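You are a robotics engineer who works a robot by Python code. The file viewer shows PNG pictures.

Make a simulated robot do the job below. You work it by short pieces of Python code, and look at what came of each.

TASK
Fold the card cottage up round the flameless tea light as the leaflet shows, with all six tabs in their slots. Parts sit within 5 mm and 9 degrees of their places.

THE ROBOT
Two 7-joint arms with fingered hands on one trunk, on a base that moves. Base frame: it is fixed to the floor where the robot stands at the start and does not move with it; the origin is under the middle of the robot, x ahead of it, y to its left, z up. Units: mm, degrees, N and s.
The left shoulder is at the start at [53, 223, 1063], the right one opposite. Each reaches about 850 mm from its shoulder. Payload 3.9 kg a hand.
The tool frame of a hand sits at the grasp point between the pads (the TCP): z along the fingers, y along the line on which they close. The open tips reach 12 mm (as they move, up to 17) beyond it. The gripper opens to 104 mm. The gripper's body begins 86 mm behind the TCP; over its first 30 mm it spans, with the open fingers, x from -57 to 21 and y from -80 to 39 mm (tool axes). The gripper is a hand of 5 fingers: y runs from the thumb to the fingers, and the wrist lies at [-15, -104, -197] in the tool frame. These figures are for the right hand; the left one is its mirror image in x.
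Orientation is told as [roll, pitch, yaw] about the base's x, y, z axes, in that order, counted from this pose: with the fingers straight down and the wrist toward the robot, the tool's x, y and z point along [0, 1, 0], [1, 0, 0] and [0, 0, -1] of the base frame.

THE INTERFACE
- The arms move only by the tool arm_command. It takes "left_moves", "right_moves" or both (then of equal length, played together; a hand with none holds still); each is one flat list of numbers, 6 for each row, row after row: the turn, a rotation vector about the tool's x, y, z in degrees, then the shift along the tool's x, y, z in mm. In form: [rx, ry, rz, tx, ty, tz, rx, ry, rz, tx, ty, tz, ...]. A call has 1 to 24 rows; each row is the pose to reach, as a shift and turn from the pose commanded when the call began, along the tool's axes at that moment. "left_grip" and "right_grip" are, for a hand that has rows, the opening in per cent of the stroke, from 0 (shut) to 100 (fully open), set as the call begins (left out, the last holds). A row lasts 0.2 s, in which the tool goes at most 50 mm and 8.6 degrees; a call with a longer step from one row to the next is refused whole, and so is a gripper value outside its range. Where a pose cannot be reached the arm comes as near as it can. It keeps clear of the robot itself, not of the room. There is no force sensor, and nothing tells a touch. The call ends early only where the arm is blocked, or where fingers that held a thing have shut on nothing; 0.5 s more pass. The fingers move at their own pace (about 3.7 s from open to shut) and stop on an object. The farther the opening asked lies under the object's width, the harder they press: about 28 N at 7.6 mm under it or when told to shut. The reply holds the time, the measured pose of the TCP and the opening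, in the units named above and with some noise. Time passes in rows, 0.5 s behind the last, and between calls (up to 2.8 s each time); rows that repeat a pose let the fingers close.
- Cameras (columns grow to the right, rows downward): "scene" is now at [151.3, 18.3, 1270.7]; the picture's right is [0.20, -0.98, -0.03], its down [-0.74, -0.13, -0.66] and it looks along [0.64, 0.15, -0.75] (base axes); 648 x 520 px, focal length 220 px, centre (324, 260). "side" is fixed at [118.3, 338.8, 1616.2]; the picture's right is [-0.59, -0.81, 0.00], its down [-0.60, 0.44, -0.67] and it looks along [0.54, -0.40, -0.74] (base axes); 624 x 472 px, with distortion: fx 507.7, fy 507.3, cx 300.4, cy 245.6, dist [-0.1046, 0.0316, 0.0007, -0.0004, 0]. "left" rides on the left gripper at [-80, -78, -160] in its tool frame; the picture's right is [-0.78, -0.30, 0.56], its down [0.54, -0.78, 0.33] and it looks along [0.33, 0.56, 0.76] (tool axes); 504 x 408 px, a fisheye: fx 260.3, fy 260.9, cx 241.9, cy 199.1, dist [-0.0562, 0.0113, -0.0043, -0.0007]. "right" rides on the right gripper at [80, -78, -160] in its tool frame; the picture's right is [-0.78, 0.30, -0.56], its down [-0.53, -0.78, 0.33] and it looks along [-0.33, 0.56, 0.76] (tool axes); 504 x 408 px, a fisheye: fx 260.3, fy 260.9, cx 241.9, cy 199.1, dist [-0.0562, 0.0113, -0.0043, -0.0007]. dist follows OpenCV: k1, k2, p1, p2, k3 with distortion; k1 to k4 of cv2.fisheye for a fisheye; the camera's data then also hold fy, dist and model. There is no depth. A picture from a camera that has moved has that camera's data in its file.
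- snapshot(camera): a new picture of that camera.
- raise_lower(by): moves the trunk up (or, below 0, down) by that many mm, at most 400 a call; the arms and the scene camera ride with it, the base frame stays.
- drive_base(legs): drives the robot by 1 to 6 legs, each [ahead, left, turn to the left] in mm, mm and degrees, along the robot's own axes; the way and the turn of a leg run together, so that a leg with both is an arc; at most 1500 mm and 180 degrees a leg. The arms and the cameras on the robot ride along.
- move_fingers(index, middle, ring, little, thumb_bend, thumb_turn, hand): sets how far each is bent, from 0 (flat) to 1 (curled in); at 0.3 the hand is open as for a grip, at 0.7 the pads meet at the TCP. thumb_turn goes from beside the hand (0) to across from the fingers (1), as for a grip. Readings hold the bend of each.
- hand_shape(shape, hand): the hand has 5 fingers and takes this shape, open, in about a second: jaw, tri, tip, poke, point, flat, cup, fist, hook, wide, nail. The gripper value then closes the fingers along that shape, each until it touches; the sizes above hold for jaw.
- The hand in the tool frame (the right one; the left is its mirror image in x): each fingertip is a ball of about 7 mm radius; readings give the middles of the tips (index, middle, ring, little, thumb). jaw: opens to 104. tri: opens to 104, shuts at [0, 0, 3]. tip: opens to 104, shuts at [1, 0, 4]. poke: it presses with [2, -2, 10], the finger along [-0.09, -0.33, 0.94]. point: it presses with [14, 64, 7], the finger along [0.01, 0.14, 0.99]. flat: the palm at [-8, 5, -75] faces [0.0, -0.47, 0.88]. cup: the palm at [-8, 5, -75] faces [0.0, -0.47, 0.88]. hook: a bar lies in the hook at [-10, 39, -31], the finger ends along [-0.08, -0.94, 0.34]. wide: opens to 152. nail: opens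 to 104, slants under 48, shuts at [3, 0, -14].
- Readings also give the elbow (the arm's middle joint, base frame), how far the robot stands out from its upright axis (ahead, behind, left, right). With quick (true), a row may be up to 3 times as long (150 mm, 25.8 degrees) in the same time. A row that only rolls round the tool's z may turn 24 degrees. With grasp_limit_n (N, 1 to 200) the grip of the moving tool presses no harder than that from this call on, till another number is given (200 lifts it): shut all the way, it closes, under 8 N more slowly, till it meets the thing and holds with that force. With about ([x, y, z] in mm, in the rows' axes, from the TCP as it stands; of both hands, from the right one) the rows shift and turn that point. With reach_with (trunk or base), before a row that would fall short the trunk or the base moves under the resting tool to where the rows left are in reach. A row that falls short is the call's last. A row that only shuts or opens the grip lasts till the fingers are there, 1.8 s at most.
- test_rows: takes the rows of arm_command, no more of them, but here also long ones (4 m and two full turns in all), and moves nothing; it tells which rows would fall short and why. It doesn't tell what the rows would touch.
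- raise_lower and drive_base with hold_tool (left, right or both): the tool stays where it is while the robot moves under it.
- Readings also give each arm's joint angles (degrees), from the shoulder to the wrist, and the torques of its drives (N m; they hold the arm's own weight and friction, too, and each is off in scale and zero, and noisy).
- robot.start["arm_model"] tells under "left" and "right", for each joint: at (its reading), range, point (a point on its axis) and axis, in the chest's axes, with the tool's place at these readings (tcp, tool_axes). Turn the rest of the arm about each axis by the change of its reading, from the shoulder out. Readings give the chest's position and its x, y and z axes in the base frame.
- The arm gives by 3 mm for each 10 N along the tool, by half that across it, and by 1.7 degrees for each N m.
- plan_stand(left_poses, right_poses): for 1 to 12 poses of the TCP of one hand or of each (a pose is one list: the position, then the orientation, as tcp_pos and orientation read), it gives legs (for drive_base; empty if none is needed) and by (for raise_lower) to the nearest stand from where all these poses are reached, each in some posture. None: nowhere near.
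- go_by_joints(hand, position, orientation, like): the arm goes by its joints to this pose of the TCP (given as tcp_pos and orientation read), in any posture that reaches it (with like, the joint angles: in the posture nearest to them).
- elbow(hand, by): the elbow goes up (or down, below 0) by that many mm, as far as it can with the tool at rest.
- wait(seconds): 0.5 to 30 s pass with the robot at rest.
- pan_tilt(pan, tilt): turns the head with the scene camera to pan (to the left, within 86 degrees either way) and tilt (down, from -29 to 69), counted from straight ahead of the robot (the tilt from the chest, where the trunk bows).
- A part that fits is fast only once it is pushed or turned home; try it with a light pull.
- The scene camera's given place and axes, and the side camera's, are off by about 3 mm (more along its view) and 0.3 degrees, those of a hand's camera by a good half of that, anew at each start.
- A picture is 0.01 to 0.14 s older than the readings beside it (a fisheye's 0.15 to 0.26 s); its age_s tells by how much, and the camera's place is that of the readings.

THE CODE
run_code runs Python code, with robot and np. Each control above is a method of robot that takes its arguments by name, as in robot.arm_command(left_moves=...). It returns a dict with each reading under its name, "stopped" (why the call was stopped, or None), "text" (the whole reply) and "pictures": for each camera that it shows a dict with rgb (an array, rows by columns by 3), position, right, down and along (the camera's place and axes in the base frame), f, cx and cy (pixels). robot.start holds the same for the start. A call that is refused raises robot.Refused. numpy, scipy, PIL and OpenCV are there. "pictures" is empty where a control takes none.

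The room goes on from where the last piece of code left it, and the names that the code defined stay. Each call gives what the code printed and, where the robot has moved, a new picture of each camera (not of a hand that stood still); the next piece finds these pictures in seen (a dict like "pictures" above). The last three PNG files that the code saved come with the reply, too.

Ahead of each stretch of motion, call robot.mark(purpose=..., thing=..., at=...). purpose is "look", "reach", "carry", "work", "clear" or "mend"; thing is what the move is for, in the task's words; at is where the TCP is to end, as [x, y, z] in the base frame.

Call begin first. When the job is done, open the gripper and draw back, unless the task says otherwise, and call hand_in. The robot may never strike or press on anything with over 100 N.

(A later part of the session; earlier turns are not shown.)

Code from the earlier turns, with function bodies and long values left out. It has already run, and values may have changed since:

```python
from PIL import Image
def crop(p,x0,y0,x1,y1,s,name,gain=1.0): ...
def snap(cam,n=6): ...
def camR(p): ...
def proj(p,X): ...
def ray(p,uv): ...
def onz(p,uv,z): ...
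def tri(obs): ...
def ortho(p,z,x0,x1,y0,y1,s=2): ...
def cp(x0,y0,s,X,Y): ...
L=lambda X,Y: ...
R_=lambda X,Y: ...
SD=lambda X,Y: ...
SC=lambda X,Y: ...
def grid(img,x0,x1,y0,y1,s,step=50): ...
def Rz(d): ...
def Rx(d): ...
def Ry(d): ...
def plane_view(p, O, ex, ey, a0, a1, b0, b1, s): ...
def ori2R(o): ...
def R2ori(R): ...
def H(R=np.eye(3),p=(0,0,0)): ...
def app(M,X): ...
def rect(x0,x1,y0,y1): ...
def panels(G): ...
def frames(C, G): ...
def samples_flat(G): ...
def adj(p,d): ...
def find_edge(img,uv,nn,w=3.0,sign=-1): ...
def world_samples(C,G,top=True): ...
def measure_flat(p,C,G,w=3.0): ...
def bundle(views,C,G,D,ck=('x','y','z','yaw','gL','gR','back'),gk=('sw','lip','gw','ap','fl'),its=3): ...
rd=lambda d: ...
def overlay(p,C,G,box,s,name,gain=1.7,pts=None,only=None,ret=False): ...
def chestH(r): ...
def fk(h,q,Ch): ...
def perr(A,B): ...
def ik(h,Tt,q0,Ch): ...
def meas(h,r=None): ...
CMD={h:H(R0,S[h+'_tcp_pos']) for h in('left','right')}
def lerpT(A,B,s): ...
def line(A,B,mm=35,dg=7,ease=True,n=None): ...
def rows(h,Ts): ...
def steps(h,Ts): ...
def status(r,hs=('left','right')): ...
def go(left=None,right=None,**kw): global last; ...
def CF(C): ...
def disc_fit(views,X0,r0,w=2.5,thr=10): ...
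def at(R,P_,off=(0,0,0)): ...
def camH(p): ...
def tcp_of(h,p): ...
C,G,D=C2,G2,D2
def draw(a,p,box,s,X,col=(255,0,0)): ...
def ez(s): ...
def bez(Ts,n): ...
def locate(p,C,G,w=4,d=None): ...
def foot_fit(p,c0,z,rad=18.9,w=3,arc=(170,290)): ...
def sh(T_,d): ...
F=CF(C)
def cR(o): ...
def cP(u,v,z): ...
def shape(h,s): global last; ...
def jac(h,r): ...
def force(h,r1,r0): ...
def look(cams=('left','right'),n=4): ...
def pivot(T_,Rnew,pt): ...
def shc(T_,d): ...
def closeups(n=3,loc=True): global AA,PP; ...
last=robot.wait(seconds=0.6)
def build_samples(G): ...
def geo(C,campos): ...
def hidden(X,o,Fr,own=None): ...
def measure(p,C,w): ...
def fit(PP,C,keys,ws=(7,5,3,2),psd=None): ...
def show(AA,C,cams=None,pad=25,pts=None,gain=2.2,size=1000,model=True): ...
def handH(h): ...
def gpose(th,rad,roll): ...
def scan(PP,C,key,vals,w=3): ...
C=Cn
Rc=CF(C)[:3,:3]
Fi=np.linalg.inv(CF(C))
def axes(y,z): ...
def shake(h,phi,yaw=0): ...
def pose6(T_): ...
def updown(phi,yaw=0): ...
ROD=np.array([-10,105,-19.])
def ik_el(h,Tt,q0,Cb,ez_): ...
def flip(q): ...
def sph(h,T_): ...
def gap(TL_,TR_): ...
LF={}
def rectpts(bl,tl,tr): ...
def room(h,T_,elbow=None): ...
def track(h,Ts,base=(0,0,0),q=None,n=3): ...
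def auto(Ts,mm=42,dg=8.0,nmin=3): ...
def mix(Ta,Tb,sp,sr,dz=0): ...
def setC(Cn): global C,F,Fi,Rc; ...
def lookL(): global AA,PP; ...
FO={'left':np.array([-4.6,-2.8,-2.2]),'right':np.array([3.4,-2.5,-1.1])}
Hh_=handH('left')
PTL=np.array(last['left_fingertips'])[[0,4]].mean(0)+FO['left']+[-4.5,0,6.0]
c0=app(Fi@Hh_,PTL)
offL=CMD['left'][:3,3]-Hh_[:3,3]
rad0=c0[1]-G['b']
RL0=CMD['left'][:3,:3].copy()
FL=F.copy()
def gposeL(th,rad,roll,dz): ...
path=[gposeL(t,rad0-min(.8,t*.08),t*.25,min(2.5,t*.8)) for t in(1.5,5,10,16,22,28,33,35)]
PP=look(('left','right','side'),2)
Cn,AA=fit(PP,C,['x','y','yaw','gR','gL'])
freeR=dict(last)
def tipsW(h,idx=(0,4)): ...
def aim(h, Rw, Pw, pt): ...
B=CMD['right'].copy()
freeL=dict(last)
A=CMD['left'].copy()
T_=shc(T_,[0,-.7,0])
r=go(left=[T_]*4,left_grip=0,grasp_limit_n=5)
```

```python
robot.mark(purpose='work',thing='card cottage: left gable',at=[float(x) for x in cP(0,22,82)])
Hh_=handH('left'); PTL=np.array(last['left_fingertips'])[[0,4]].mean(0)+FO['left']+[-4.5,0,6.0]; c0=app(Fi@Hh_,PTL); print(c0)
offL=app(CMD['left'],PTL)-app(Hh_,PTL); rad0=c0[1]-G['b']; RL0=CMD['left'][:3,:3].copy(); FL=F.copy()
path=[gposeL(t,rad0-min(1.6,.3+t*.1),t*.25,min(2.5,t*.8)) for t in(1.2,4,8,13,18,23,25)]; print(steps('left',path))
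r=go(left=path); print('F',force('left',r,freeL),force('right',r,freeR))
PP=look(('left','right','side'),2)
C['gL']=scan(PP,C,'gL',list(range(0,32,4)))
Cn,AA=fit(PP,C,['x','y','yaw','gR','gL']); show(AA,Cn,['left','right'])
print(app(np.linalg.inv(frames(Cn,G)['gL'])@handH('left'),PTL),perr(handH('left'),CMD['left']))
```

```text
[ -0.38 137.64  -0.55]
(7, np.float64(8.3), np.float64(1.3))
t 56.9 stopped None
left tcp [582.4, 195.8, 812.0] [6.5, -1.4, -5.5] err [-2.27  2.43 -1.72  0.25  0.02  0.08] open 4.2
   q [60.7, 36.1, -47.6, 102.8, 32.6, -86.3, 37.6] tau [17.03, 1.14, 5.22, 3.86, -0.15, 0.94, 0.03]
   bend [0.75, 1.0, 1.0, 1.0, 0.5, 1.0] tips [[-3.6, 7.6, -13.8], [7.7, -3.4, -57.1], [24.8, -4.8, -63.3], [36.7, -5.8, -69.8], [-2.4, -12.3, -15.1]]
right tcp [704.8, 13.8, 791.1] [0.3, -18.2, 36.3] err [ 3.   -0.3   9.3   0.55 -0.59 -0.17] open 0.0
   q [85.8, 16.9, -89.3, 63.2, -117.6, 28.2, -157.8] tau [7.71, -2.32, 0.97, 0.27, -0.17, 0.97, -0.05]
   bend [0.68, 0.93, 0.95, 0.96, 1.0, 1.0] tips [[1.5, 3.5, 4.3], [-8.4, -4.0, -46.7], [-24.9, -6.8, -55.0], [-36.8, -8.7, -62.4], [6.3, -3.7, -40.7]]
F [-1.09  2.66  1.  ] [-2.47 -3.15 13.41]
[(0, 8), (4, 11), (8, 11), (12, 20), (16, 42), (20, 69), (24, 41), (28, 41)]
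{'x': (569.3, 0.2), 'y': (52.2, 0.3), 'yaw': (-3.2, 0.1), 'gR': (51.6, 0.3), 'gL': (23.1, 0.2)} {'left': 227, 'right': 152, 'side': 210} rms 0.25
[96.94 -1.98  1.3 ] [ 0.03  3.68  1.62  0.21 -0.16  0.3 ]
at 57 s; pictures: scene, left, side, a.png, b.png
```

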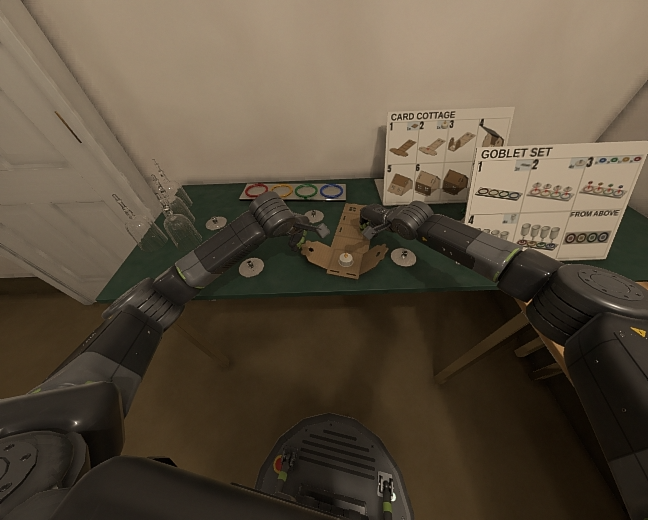

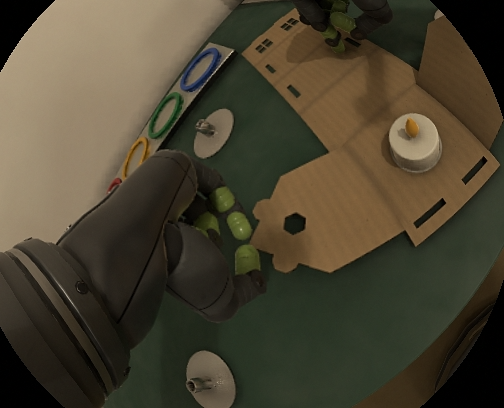

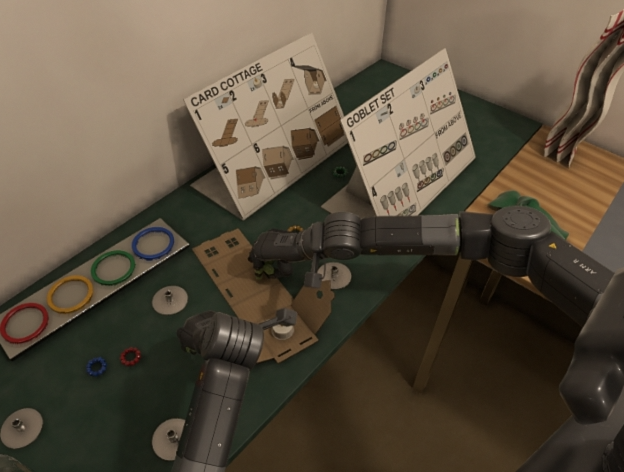

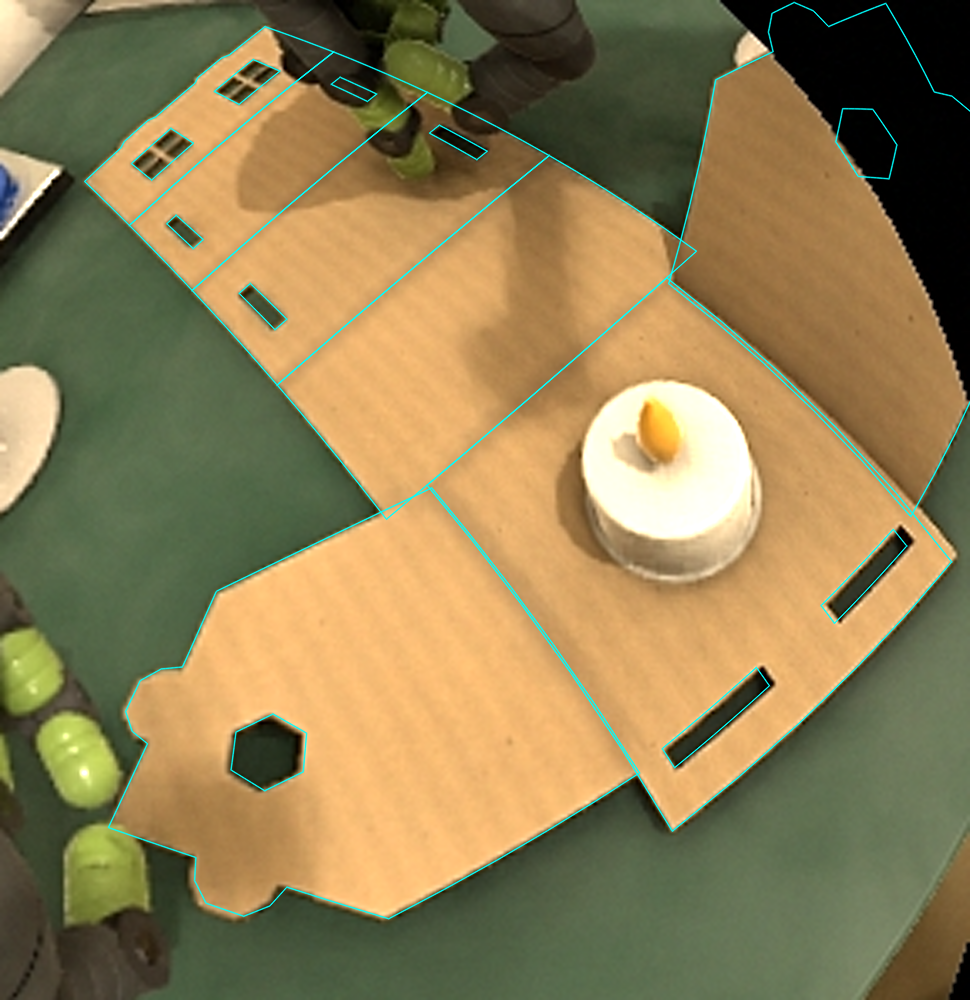

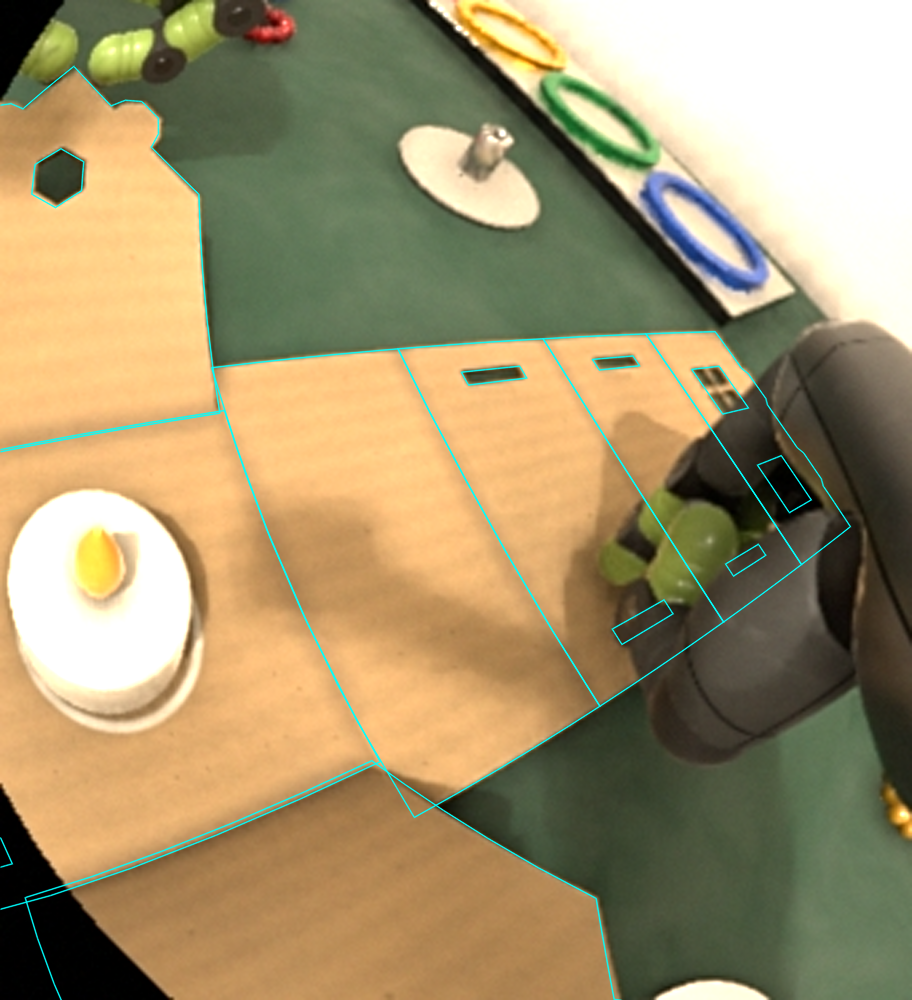

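```python
setC(Cn)
def contL(th1,drad,roll,n):
    Hh_=handH('left'); c0=app(Fi@Hh_,PTL); off=app(CMD['left'],PTL)-app(Hh_,PTL); R_0=CMD['left'][:3,:3].copy()
    rad=np.hypot(c0[1]-G['b'],c0[2]); th0=np.degrees(np.arctan2(c0[2],c0[1]-G['b'])); out=[]
    for s in ez(np.arange(1,n+1)/n):
        t=np.radians(th0+(th1-th0)*s); rr=rad+drad*min(1,2.5*s)
        out.append(sh(at(Rc@Rx(roll*s)@Rc.T@R_0,cP(c0[0],G['b']+rr*np.cos(t),rr*np.sin(t)),PTL),off))
    return out
path=contL(66,-2.2,3,8); print(steps('left',path))
r=go(left=path,grasp_limit_n=2); print('F',force('left',r,freeL),force('right',r,freeR))
PP=look(('left','right','side'),2)
C['gL']=scan(PP,C,'gL',list(range(0,76,4)))
Cn,AA=fit(PP,C,['x','y','yaw','gR','gL']); show(AA,Cn,['left'])
print(app(np.linalg.inv(frames(Cn,G)['gL'])@handH('left'),PTL),perr(handH('left'),CMD['left']))
```

```text
(8, np.float64(12.1), np.float64(0.5))
t 59.0 stopped stopped in row 6 (left hand): the held thing left the tool; the commanded pose is now the measured one
left tcp [582.2, 152.4, 855.1] [8.4, -1.2, -5.5] err [ 0.28  8.58 -6.6  -0.83  0.2   0.13] open 0.1
   q [67.3, 29.3, -49.3, 103.1, 31.6, -95.9, 39.4] tau [17.34, 2.29, 5.54, 3.18, -0.59, 0.33, -0.01]
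   bend [0.76, 0.95, 0.97, 0.98, 0.5, 1.0] tips [[-4.9, 4.1, -12.8], [9.5, -3.9, -50.5], [24.6, -5.9, -58.6], [35.7, -8.3, -65.3], [-3.1, -8.9, -15.2]]
right tcp [704.1, 16.1, 791.0] [0.4, -18.2, 36.4] err [ 2.3   2.    9.2   0.63 -0.53 -0.04] open 0.0
   q [86.0, 17.1, -89.2, 63.6, -117.9, 28.3, -157.5] tau [15.38, -0.62, 5.13, 0.93, -0.41, -0.52, 0.17]
   bend [0.67, 0.93, 0.95, 0.96, 1.0, 1.0] tips [[1.5, 3.5, 4.3], [-8.4, -4.0, -46.7], [-24.9, -6.8, -55.0], [-36.8, -8.7, -62.4], [6.3, -3.7, -40.7]]
time: 59.0
left_tcp_pos: [582.2, 152.4, 855.1]
left_orientation: [8.4, -1.2, -5.5]
left_opening: 0.1
left_shape: nail
left_bend: [0.76, 0.95, 0.97, 0.98, 0.5, 1.0]
left_fingertips: [[-4.9, 4.1, -12.8], [9.5, -3.9, -50.5], [24.6, -5.9, -58.6], [35.7, -8.3, -65.3], [-3.1, -8.9, -15.2]]
left_joint angles: [67.3, 29.3, -49.3, 103.1, 31.6, -95.9, 39.4]
left_joint torques: [17.34, 2.29, 5.54, 3.18, -0.59, 0.33, -0.01]
left_elbow: [309.8, 369.4, 921.5]
right_tcp_pos: [704.1, 16.1, 791.0]
right_orientation: [0.4, -18.2, 36.4]
right_opening: 0.0
right_shape: poke
right_bend: [0.67, 0.93, 0.95, 0.96, 1.0, 1.0]
right_fingertips: [[1.5, 3.5, 4.3], [-8.4, -4.0, -46.7], [-24.9, -6.8, -55.0], [-36.8, -8.7, -62.4], [6.3, -3.7, -40.7]]
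right_joint angles: [86.0, 17.1, -89.2, 63.6, -117.9, 28.3, -157.5]
right_joint torques: [15.38, -0.62, 5.13, 0.93, -0.41, -0.52, 0.17]
right_elbow: [365.4, -298.2, 993.1]
left joints allow a turn about the tool's z of: [140.0, -150.0]
trunk travel left (down, up): [-186.0, 205.0]
robot x, y, heading: [0.5, -2.3, -0.0]
stands out: [746.0, 419.0, 448.0, 368.0]
chest position: [17.3, 1.7, 1068.7]
chest axes: [[0.9882, 0.0002, -0.1532], [-0.0003, 1.0, -0.0004], [0.1532, 0.0004, 0.9882]]
head pan, tilt: [11.6, 40.4]
stopped in row 6 (left hand): the held thing left the tool; the commanded pose is now the measured one
F [-0.32 -0.35  0.24] [-0.38 -0.38  0.74]
[(0, 68), (4, 98), (8, 86), (12, 53), (16, 35), (20, 30), (24, 21), (28, 14), (32, 13), (36, 12), (40, 13), (44, 10), (48, 6), (52, 4), (56, 6), (60, 2), (64, 2), (68, 1), (72, 2)]
{'x': (568.6, 0.2), 'y': (50.9, 0.3), 'yaw': (-2.5, 0.1), 'gR': (50.8, 0.2), 'gL': (8.2, 0.2)} {'left': 237, 'right': 152, 'side': 162} rms 0.18
[59.35 -5.   71.95] [ 1.7  12.12 -5.51 -0.57  0.28  0.07]
at 59 s; pictures: scene, left, side, a.png
```

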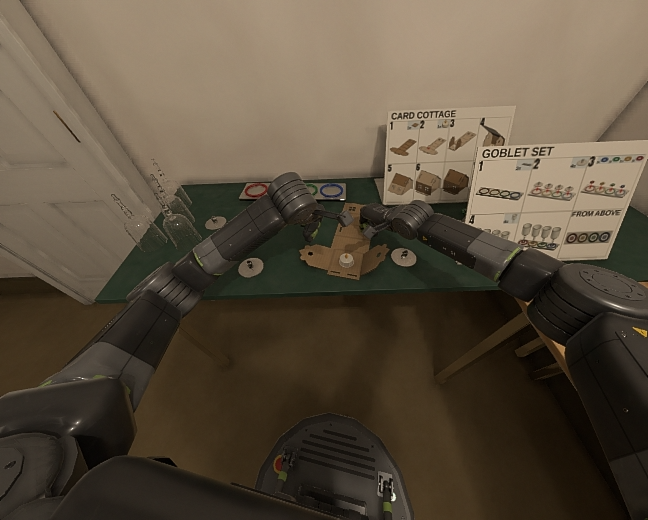

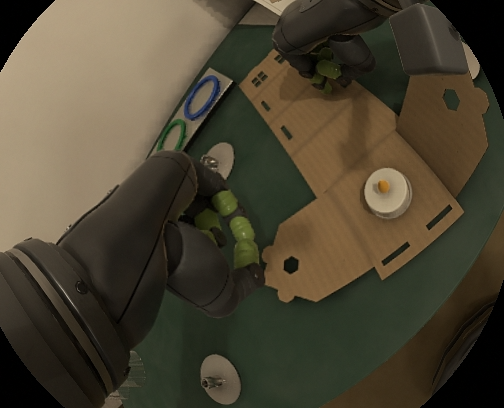

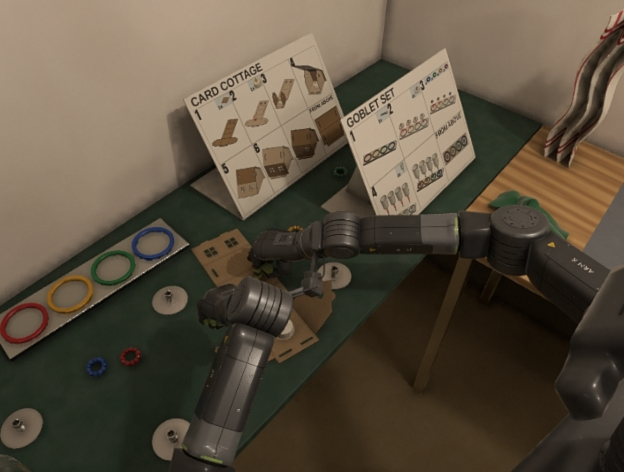

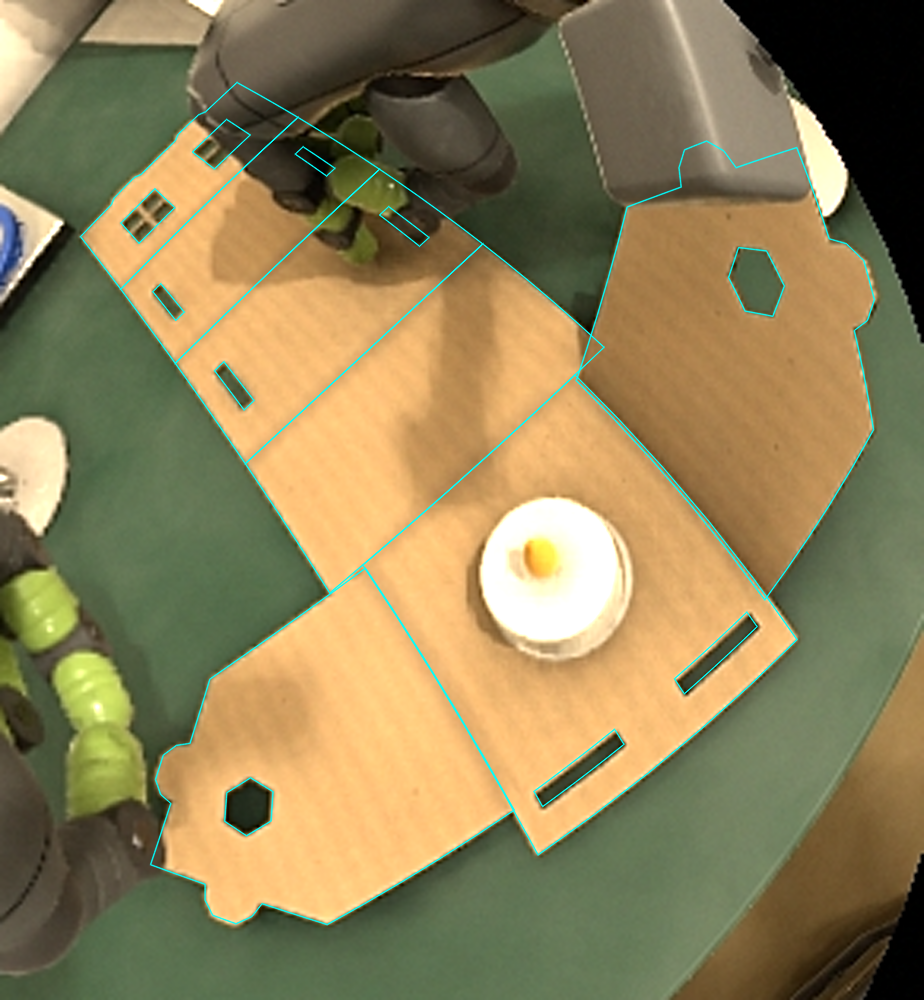

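```python
setC(Cn)
for h in CMD: CMD[h]=meas(h)
freeR=dict(last)
Pt=app(frames(C,G)['gL'],[81,0,0]); print(app(Fi,Pt))
T_=aim('left',cR([0,0,0]),Pt+[0,0,-1.0],[-1,0,3.5])
robot.mark(purpose='mend',thing='card cottage: left gable',at=[float(x) for x in T_[:3,3]])
shape('left','tip')
A=CMD['left'].copy(); B=CMD['right'].copy()
r=go(left=bez([A,sh(T_,[0,0,30]),T_],6)+[T_],right=bez([B,sh(B,[0,0,-5])],4),left_grip=68,grasp_limit_n=200)
print('F',force('right',r,freeR)); freeL=dict(last)
PP=look(('left','right','side'),2)
Cn,AA=fit(PP,C,['x','y','yaw','gR','gL']); setC(Cn)
print(app(np.linalg.inv(frames(C,G)['gL']),tipsW('left')))
overlay(AA['left'],C,G,(180,165,330,325),6,'a.png',2.2,pts=tipsW('left')); overlay(AA['right'],C,G,(0,30,130,140),8,'b.png',2.2,pts=tipsW('left'))
```

```text
[  0.   124.38  11.5 ]
t 59.9 stopped None
left tcp [581.8, 152.5, 855.1] [8.4, -1.2, -5.5] err [-0.4  0.1  0.   0.   0.   0. ] open 95.1
   q [67.2, 29.4, -49.3, 103.2, 31.6, -95.9, 39.4] tau [17.16, 1.89, 5.46, 2.84, -0.57, 0.46, -0.05]
   bend [0.32, 0.93, 0.95, 0.97, 0.34, 0.98] tips [[-0.1, 54.7, 3.2], [9.0, -4.7, -48.3], [24.9, -7.1, -56.3], [35.7, -7.5, -63.1], [-0.1, -55.5, 2.5]]
t 62.7 stopped None
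left tcp [575.9, 177.1, 797.9] [0.4, 0.0, -2.5] err [ 0.01 -0.06  0.84  0.4  -0.02 -0.01] open 73.1
   q [57.2, 34.5, -44.9, 103.0, 33.1, -85.6, 41.9] tau [16.9, 2.78, 5.27, 3.42, -0.52, 0.53, -0.1]
   bend [0.42, 0.93, 0.95, 0.96, 0.42, 1.0] tips [[0.7, 41.7, 4.7], [8.6, -4.2, -47.3], [25.1, -7.8, -55.3], [36.1, -8.6, -61.3], [0.4, -43.0, 2.6]]
right tcp [702.8, 14.3, 792.8] [0.4, -18.6, 36.3] err [-1.3  -1.8   6.8   0.24 -0.32 -0.1 ] open 0.0
   q [85.7, 17.0, -89.2, 63.4, -118.1, 27.8, -157.4] tau [11.02, -1.06, 2.71, 0.29, -0.32, 0.44, -0.02]
   bend [0.69, 0.93, 0.95, 0.96, 1.0, 1.0] tips [[2.0, 2.8, 4.3], [-8.4, -4.0, -46.7], [-24.9, -6.8, -55.0], [-36.8, -8.7, -62.4], [6.3, -3.7, -40.7]]
F [-1.02 -0.73  7.09]
{'x': (568.2, 0.2), 'y': (50.9, 0.2), 'yaw': (-2.6, 0.1), 'gR': (50.5, 0.2), 'gL': (8.3, 0.2)} {'left': 236, 'right': 152, 'side': 212} rms 0.18
[[ 82.38 -40.97  -0.67]
 [ 82.3   43.73   1.44]]
at 63 s; pictures: scene, left, side, a.png, b.png
```

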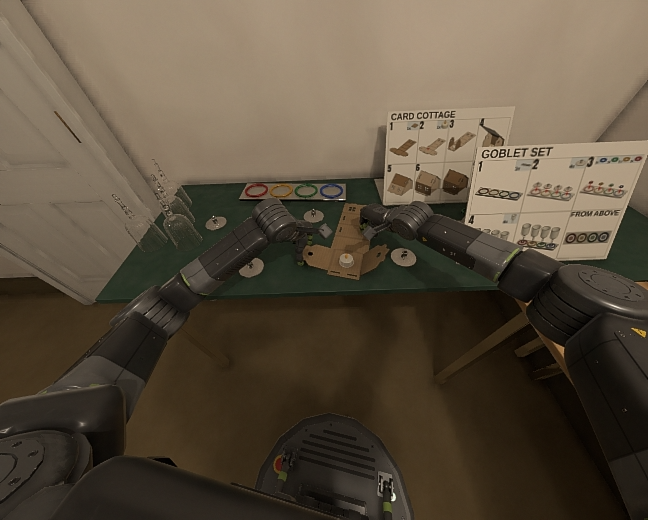

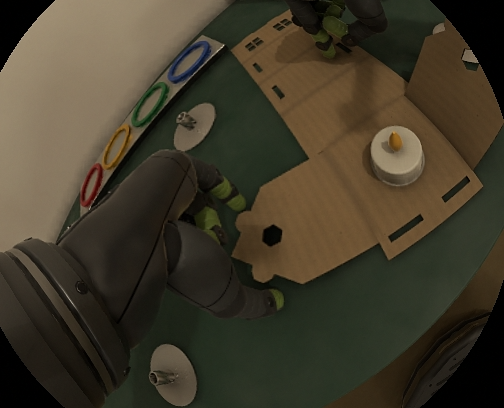

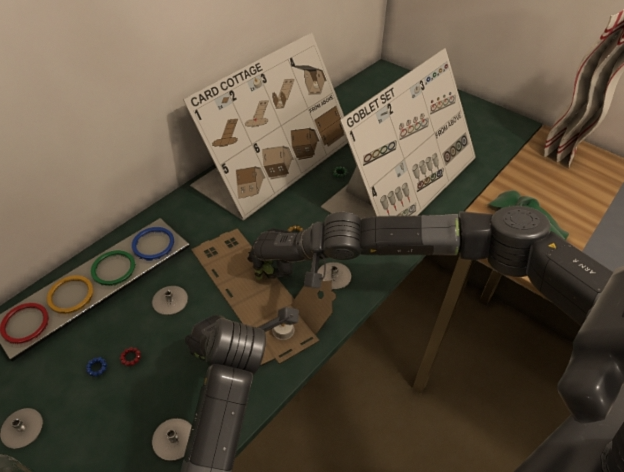

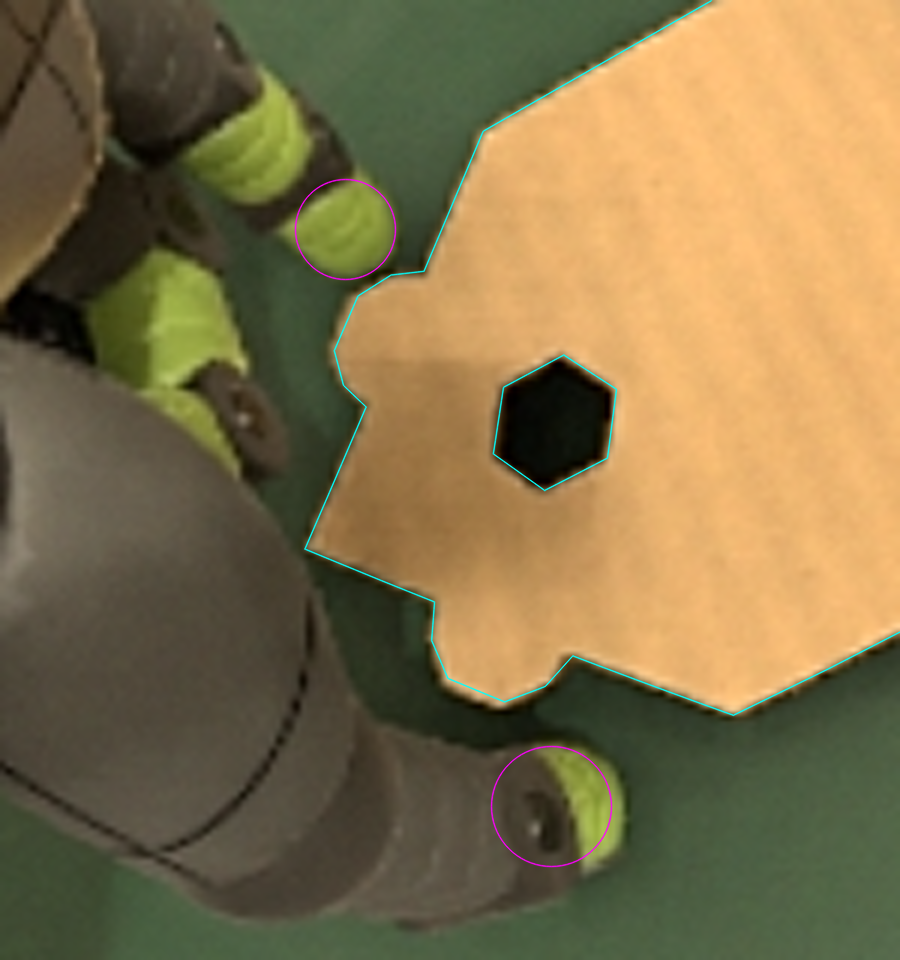

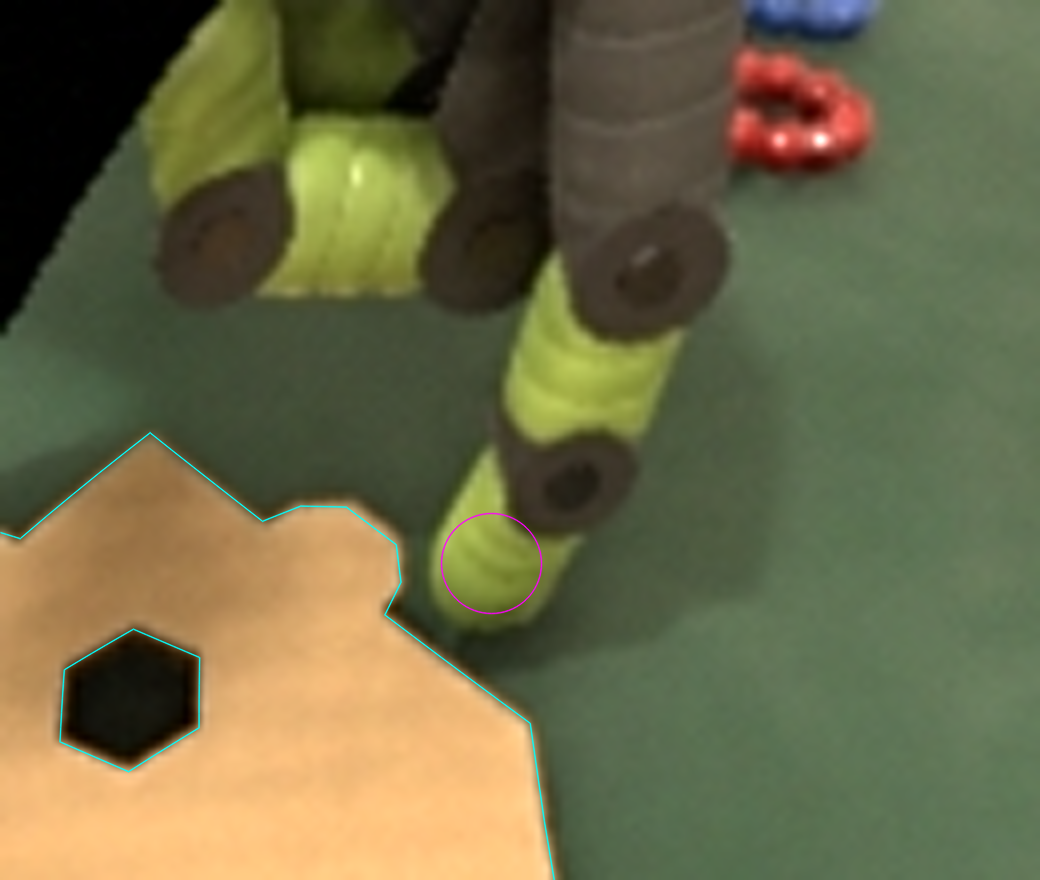

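```python
dl=np.array([1.4,-1.2,-1.2]); T_=shc(CMD['left'],dl)
PTL=np.array([0,-.6,3.6])+FO['left']; Hh_=shc(handH('left'),dl)
c0=app(Fi@Hh_,PTL); off=app(T_,PTL)-app(Hh_,PTL); rad=np.hypot(c0[1]-G['b'],c0[2]); th0=np.degrees(np.arctan2(c0[2],c0[1]-G['b'])); print(c0,rad,th0)
def arcL(th,s=1.):
    t=np.radians(th); rr=rad-.5*s
    return sh(at(T_[:3,:3],cP(c0[0],G['b']+rr*np.cos(t),rr*np.sin(t)),PTL),off+[0,0,1.2*s*max(0,np.cos(t))])
path=[arcL(th0+(106-th0)*s,min(1,6*s)) for s in ez(np.arange(1,15)/14)]
gs=[gap(x,CMD['right']) for x in path]; print(steps('left',path),gs[-3:]); assert min(g[0] for g in gs)>8
r=go(left=[T_]*3,left_grip=45,grasp_limit_n=6)
print(robot.test_rows(left_moves=rows('left',path))['text'].split('\n')[0])
assert 53<r['left_opening']<63
robot.mark(purpose='work',thing='card cottage: left gable',at=[float(x) for x in path[-1][:3,3]])
r=go(left=path); print('F',force('left',r,freeL),force('right',r,freeR))
PP=look(('left','right','side'),2)
C['gL']=scan(PP,C,'gL',list(range(10,112,5)))
Cn,AA=fit(PP,C,['x','y','yaw','gR','gL']); show(AA,Cn,['left'])
print(app(np.linalg.inv(frames(Cn,G)['gL']),tipsW('left')))
```

```text
[  0.07 123.88  11.04] 80.44168386287053 7.890682994725652
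(14, np.float64(13.4), np.float64(0.0)) [(33, 6, 0), (29, 6, 0), (27, 6, 0)]
t 63.8 stopped None
left tcp [576.1, 175.0, 796.4] [0.4, 0.0, -2.5] err [-1.13 -0.9   0.54  0.4  -0.02 -0.01] open 56.2
   q [57.2, 34.2, -45.1, 102.8, 32.8, -85.5, 41.9] tau [16.42, 2.3, 5.28, 3.91, -0.41, 0.71, -0.05]
   bend [0.48, 0.96, 0.97, 0.99, 0.48, 1.0] tips [[-0.7, 35.0, 4.4], [9.6, -3.9, -50.4], [23.4, -6.4, -58.6], [36.4, -6.9, -65.7], [1.1, -36.4, 2.2]]
right tcp [702.8, 14.3, 792.8] [0.4, -18.6, 36.3] err [-1.3  -1.8   6.8   0.24 -0.32 -0.1 ] open 0.0
   q [85.7, 17.0, -89.2, 63.4, -118.1, 27.9, -157.5] tau [11.11, -1.13, 2.8, 0.33, -0.3, 0.4, 0.01]
   bend [0.69, 0.93, 0.95, 0.96, 1.0, 1.0] tips [[2.0, 2.8, 4.3], [-8.4, -4.0, -46.7], [-24.9, -6.8, -55.0], [-36.8, -8.7, -62.4], [6.3, -3.7, -40.7]]
every row is in reach
t 66.9 stopped None
left tcp [572.6, 74.9, 861.9] [0.5, 0.0, -2.5] err [-0.09  0.61  0.24  0.5  -0.02 -0.01] open 55.0
   q [68.2, 19.8, -49.6, 100.6, 30.7, -98.8, 48.9] tau [17.83, -0.04, 5.08, 3.2, -0.47, 0.67, -0.03]
   bend [0.48, 1.0, 1.0, 1.0, 0.49, 1.0] tips [[-0.7, 35.0, 4.4], [8.3, -3.7, -57.9], [24.7, -4.5, -65.5], [37.4, -4.7, -71.9], [-0.3, -35.2, 2.8]]
right tcp [702.6, 14.1, 792.8] [0.4, -18.6, 36.3] err [-1.5  -2.    6.8   0.24 -0.32 -0.1 ] open 0.0
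   q [85.8, 17.1, -89.1, 63.6, -118.2, 28.0, -157.3] tau [11.27, -0.9, 2.84, 0.11, -0.33, 0.35, -0.03]
   bend [0.69, 0.93, 0.95, 0.96, 1.0, 1.0] tips [[2.0, 2.8, 4.3], [-8.4, -4.0, -46.7], [-24.9, -6.8, -55.0], [-36.8, -8.7, -62.4], [6.3, -3.7, -40.7]]
F [-0.71  1.47  0.1 ] [-1.4  -0.75  6.85]
[(10, 1), (15, 0), (20, 4), (25, 4), (30, 7), (35, 7), (40, 1), (45, 3), (50, 3), (55, 4), (60, 6), (65, 21), (70, 1), (75, 2), (80, 4), (85, 20), (90, 26), (95, 25), (100, 35), (105, 70), (110, 24)]
{'x': (569.1, 0.3), 'y': (49.9, 0.3), 'yaw': (-2.2, 0.1), 'gR': (50.3, 0.2), 'gL': (103.4, 0.2)} {'left': 191, 'right': 146, 'side': 166} rms 0.26
[[ 77.36 -35.74   2.71]
 [ 78.43  34.47   1.92]]
at 67 s; pictures: scene, left, side, a.png
```

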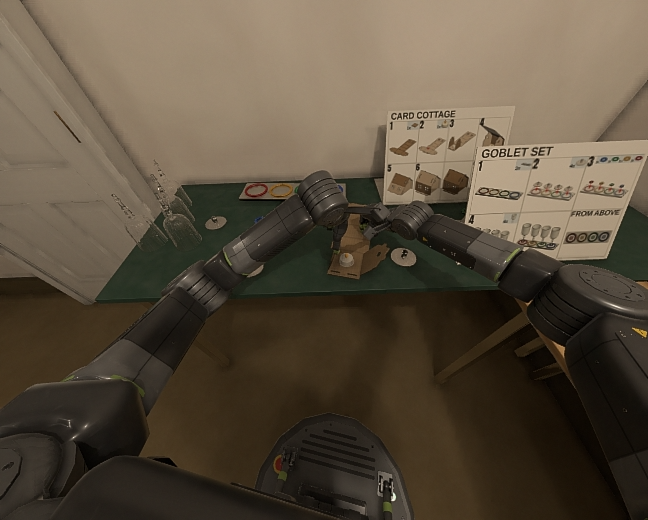

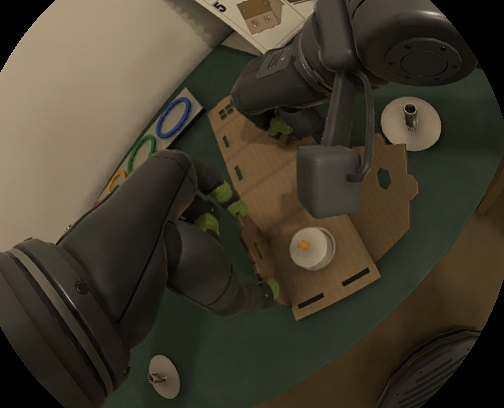

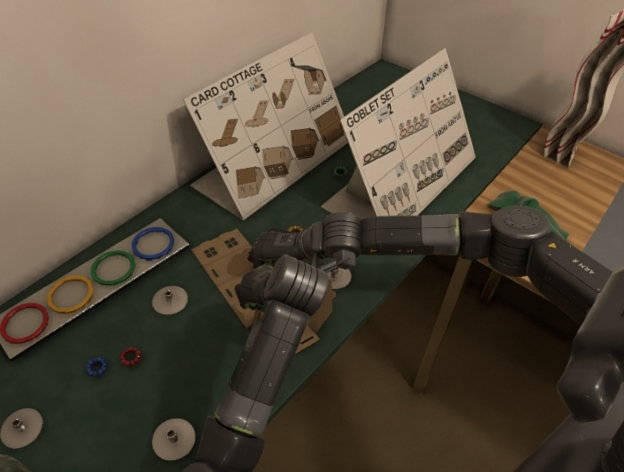

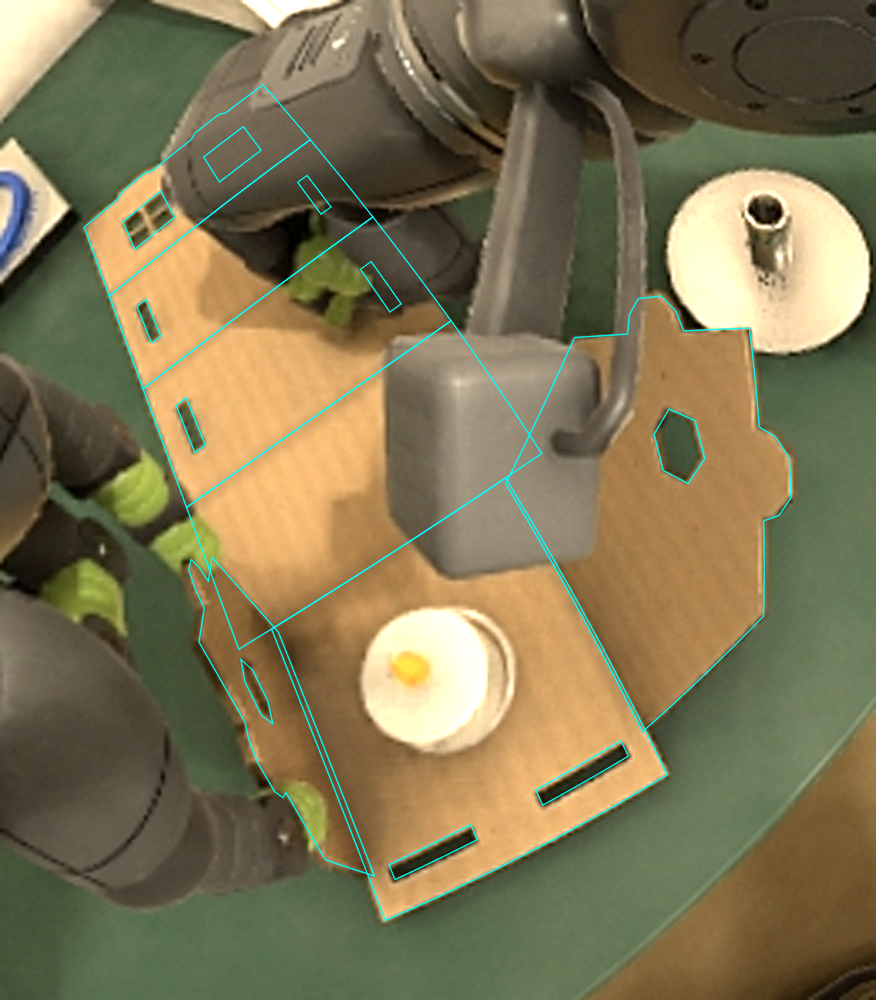

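```python
held=dict(last)
robot.mark(purpose='clear',thing='card cottage: left gable',at=[float(x) for x in cP(60,90,120)])
A=CMD['left'].copy()
r=go(left=[A],left_grip=68,grasp_limit_n=200); print('gable force',force('left',held,r),np.array(held['left_joint torques'])-r['left_joint torques'],jac('left',r)[:,1])
Lmid=H(cR([0,0,-30]),cP(135,75,120))
path=auto([A,shc(A,[0,40,50]),mix(A,Lmid,.6,.5,25),Lmid]); print(steps('left',path),[gap(x,CMD['right'])[0] for x in path])
print(robot.test_rows(left_moves=rows('left',path))['text'].split('\n')[0]); track('left',[Lmid])
Lfar=at(cR([0,2,-33]),cP(298,-2,5),[-1,30,-14.3])
Lposes=[Lfar,at(cR([0,0,-60]),cP(262,42,9),ROD),at(cR([0,-15,-80]),cP(150,20,50),ROD),at(cR([0,-15,-90]),cP(60,10,60),ROD),at(cR([0,-10,-90]),cP(25,0,92),ROD)]
print(gap(Lfar,CMD['right']))
for base in[(130,10,-7)]:
    track('left',Lposes,base); track('right',[CMD['right']],base)
    track('right',[H(updown(15),cP(-85,0,42)),H(updown(15),cP(-25,0,42)),H(cR([0,-35,30]),cP(-30,0,85)),H(cR([0,-40,30]),cP(-55,0,20))],base,q=np.array([62,15,-99,126,-25,-78,-1.]))
    Bm=H(Rz(base[2]),(base[0],base[1],0)); print(app(Fi@Bm,Lmid[:3,3]),[gap(lerpT(Lmid,Bm@Lmid,s),CMD['right'])[0] for s in(0,.3,.6,1)])
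```

```text
t 68.4 stopped None
left tcp [572.6, 74.7, 861.8] [0.4, 0.0, -2.5] err [-0.09  0.41  0.14  0.4  -0.02 -0.01] open 69.9
   q [68.2, 19.8, -49.6, 100.6, 30.7, -98.7, 48.9] tau [18.03, 0.83, 5.12, 3.34, -0.53, 0.42, -0.06]
   bend [0.43, 0.93, 0.96, 0.97, 0.43, 1.0] tips [[0.4, 43.0, 4.4], [8.8, -3.5, -46.8], [25.0, -6.9, -55.7], [36.9, -6.6, -64.1], [-0.3, -43.5, 3.2]]
right tcp [702.6, 14.1, 792.8] [0.5, -18.6, 36.3] err [-1.5  -2.    6.8   0.31 -0.27 -0.07] open 0.0
   q [85.8, 17.1, -89.1, 63.6, -118.2, 27.9, -157.3] tau [11.26, -0.74, 2.89, 0.17, -0.36, 0.41, -0.03]
   bend [0.69, 0.93, 0.95, 0.96, 1.0, 1.0] tips [[2.0, 2.8, 4.3], [-8.4, -4.0, -46.7], [-24.9, -6.8, -55.0], [-36.8, -8.7, -62.4], [6.3, -3.7, -40.7]]
gable force [-0.92  1.21  0.67] [-0.2  -0.87 -0.04 -0.14  0.06  0.25  0.03] [-0.    0.55  0.09 -0.2  -0.13 -0.17 -0.04]
(7, np.float64(33.2), np.float64(7.2)) [41, 57, 74, 87, 80, 81, 82]
every row is in reach
left [ 86.  18. -52.  56.  62. -73.  -4.] 0.0 elbow [ 365.  309. 1008.] wrist [ 626.  189. 1103.] room (125, 17)
(53, 0, 6)
left [ 74.  18. -52.  55.  55. -64.  -2.] 0.0 elbow [511. 275. 944.] wrist [771. 123. 978.] room (62, 8)
left [ 68.  36. -46.  63.  81. -71. -43.] 0.0 elbow [472. 374. 936.] wrist [757. 279. 973.] room (7, 12)
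left [ 57.  44. -38.  76. 102. -73. -63.] 0.0 elbow [429. 415. 912.] wrist [712. 314. 954.] room (28, 15)
left [ 52.  50. -39.  90. 108. -75. -63.] 0.0 elbow [400. 446. 916.] wrist [665. 305. 964.] room (82, 15)
left [ 57.  56. -42. 102. 106. -75. -51.] 0.0 elbow [396. 466. 944.] wrist [ 629.  286. 1017.] room (128, 20)
right [  86.   21.  -95.   93. -144.   37. -126.] 0.0 elbow [ 445. -357.  993.] wrist [584. -92. 941.] room (66, 4)
right [ 49.  19. -95. 134. -31. -73. -13.] 0.0 elbow [ 345. -331.  819.] wrist [292. -41. 893.] room (202, 12)
right [ 50.  20. -86. 128. -23. -62. -15.] 0.0 elbow [ 349. -340.  827.] wrist [352. -44. 893.] room (157, 12)
right [ 30.   6. -55. 134. -10. -75.  29.] 0.0 elbow [ 284. -255.  763.] wrist [369. -53. 972.] room (160, 15)
right [ 19.  15. -61. 131. -25. -57.  38.] 0.0 elbow [ 215. -295.  749.] wrist [337. -55. 889.] room (144, 15)
[277.64   4.32 120.  ] [82, 74, 86, 116]
at 68 s; pictures: scene, left, side
```

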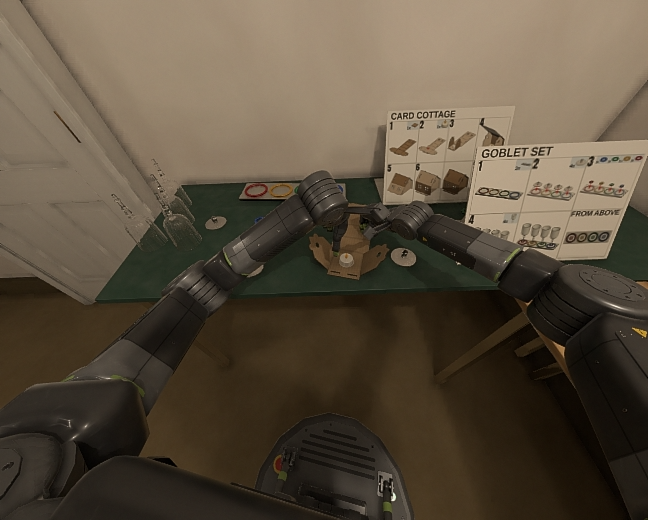

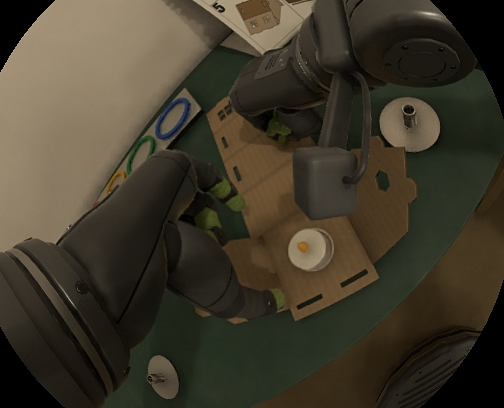

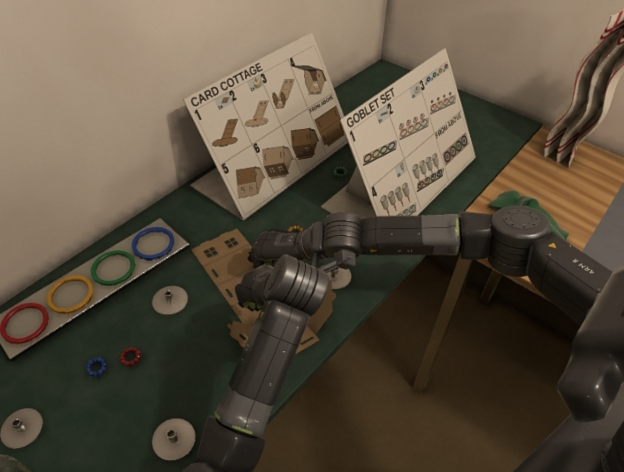

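```python
robot.mark(purpose='reach',thing='card cottage: far end of the wall and roof strip',at=[float(x) for x in Lfar[:3,3]])
r=go(left=path)
shape('left','nail')
before=dict(last)
last=robot.drive_base(legs=[[130,18,-7]],hold_tool='right'); status(last); print(last['text'][-400:],last['robot x, y, heading'],last['chest position'])
```

```text
t 70.5 stopped None
left tcp [705.3, 120.0, 908.3] [0.2, 0.1, -32.6] err [-1.12  0.18  2.73  0.22 -0.02 -0.04] open 69.9
   q [83.1, 15.4, -42.2, 57.0, 54.1, -77.8, -6.1] tau [21.45, 1.26, 4.29, 4.72, 0.13, 0.63, -0.03]
   bend [0.43, 0.93, 0.95, 0.96, 0.43, 1.0] tips [[0.4, 43.0, 4.4], [8.8, -3.5, -46.8], [24.1, -6.7, -55.2], [37.2, -8.2, -62.2], [-0.3, -43.5, 3.2]]
right tcp [702.8, 14.2, 792.8] [0.4, -18.6, 36.3] err [-1.3  -1.9   6.8   0.24 -0.32 -0.1 ] open 0.0
   q [85.8, 17.2, -89.1, 63.8, -118.4, 28.0, -157.1] tau [11.28, -0.82, 2.86, 0.19, -0.33, 0.42, -0.05]
   bend [0.69, 0.93, 0.95, 0.96, 1.0, 1.0] tips [[2.0, 2.8, 4.3], [-8.4, -4.0, -46.7], [-24.9, -6.8, -55.0], [-36.8, -8.7, -62.4], [6.3, -3.7, -40.7]]
t 71.4 stopped None
left tcp [705.2, 120.2, 908.1] [0.2, 0.2, -32.4] err [-1.22  0.38  2.53  0.28  0.06  0.16] open 92.2
   q [83.1, 15.5, -42.2, 57.1, 54.1, -77.8, -6.0] tau [22.11, 1.1, 4.19, 4.3, 0.13, 0.68, -0.08]
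   bend [0.32, 0.93, 0.95, 0.96, 0.33, 0.97] tips [[0.0, 58.5, 2.2], [8.8, -3.5, -46.8], [24.1, -6.7, -55.2], [37.2, -8.2, -62.2], [0.4, -59.7, 2.5]]
t 74.9 stopped None
left tcp [843.5, 42.0, 907.2] [0.2, 0.1, -39.6] err [137.08 -77.82   1.63   0.22  -0.04  -7.04] open 96.5
   q [83.1, 15.5, -42.2, 57.2, 54.1, -77.9, -5.9] tau [21.84, 0.87, 4.0, 4.03, 0.11, 0.77, -0.11]
   bend [0.32, 0.93, 0.95, 0.96, 0.3, 0.97] tips [[0.0, 58.5, 2.2], [8.8, -3.5, -46.8], [24.1, -6.7, -55.2], [37.2, -8.2, -62.2], [0.4, -59.7, 2.5]]
right tcp [703.5, 13.7, 790.0] [0.3, -18.5, 36.5] err [-0.6  -2.4   4.    0.1  -0.3   0.07] open 0.0
   q [79.8, 22.3, -86.2, 94.4, -143.4, 41.5, -134.6] tau [9.28, -0.33, 3.0, 0.54, -0.12, 0.56, -0.12]
   bend [0.67, 0.93, 0.95, 0.96, 1.0, 1.0] tips [[1.7, 4.4, 4.3], [-8.4, -4.0, -46.7], [-24.9, -6.8, -55.0], [-36.8, -8.7, -62.4], [6.3, -3.7, -40.7]]
, -134.6]
right_joint torques: [9.28, -0.33, 3.0, 0.54, -0.12, 0.56, -0.12]
right_elbow: [436.5, -361.1, 962.1]
trunk travel left (down, up): [-186.0, 206.0]
robot x, y, heading: [125.9, 10.6, -7.0]
stands out: [766.0, 420.0, 376.0, 391.0]
chest position: [144.9, 8.0, 1068.4]
chest axes: [[0.9805, -0.1234, -0.1529], [0.1248, 0.9922, -0.0003], [0.1518, -0.0188, 0.9882]]
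head pan, tilt: [11.6, 40.4] [125.9, 10.6, -7.0] [144.9, 8.0, 1068.4]
at 75 s; pictures: scene, left, side
```

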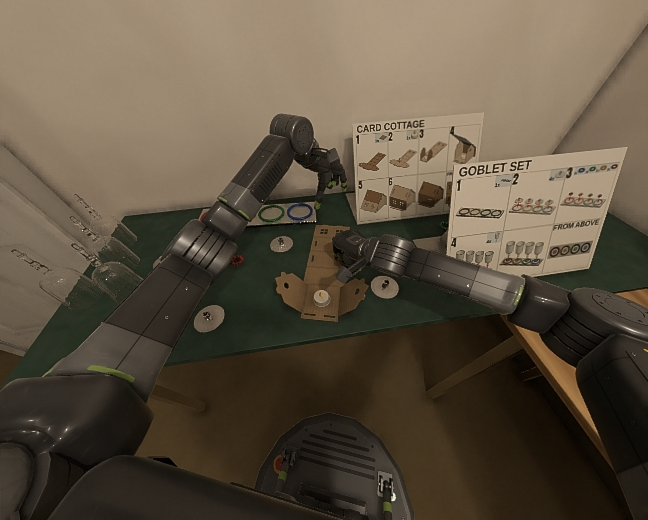

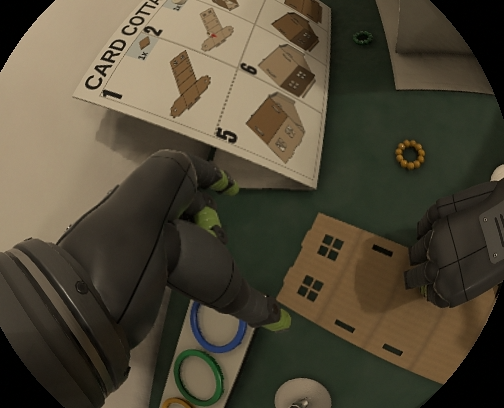

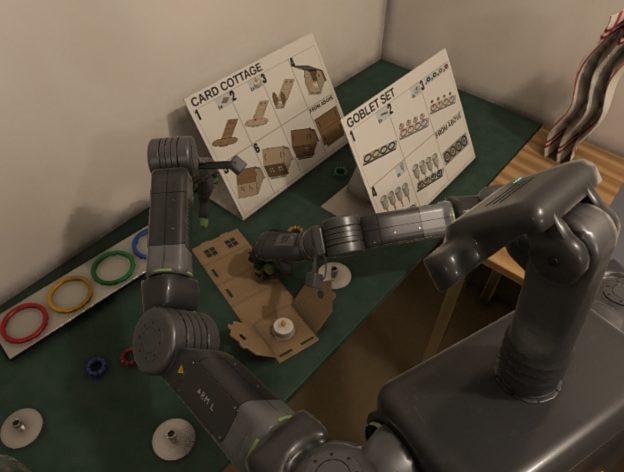

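```python
Bm=chestH(last)@np.linalg.inv(chestH(before)); CMD['left']=meas('left')@np.linalg.inv(meas('left',before))@CMD['left']
PP=look(('left','right','side','scene'),4); C['gL']=50.5
Cs,_=fit({'side':PP['side']},C,['x','y','yaw','gR','gL'])
Cr,AA=fit({c:PP[c] for c in('left','right','scene')},Cs,['x','y','yaw','gR','gL'],ws=(9,7,5,3,2))
for h in CMD: print(h,perr(handH(h),CMD[h]))
bl,tl_,tr=LF['c_bl'],LF['c_tl'],LF['c_tr']; ex=(tl_-bl)/np.linalg.norm(tl_-bl); ey=-(tr-tl_)/np.linalg.norm(tr-tl_)
Image.fromarray(np.clip(plane_view(AA['left'],bl,ex,ey,0,300,-415,0,3.4)*1.5,0,255).astype(np.uint8)).save('c.png')
show(AA,Cr,['scene','right'])
```

```text
{'x': (567.6, 0.2), 'y': (50.7, 0.3), 'yaw': (-2.6, 0.1), 'gR': (49.5, 0.4), 'gL': (49.9, 0.2)} {'side': 263} rms 0.17
{'x': (569.4, 0.9), 'y': (48.8, 1.0), 'yaw': (-2.6, 0.1), 'gR': (50.3, 0.3), 'gL': (50.3, 0.3)} {'left': 123, 'right': 152, 'scene': 243} rms 0.17
left [ 1.83 -0.29  1.87  0.3   0.06  0.14]
right [ 0.18 -3.95  9.63 -0.06 -0.06 -0.11]
at 84 s; pictures: c.png, a.png, b.png
```

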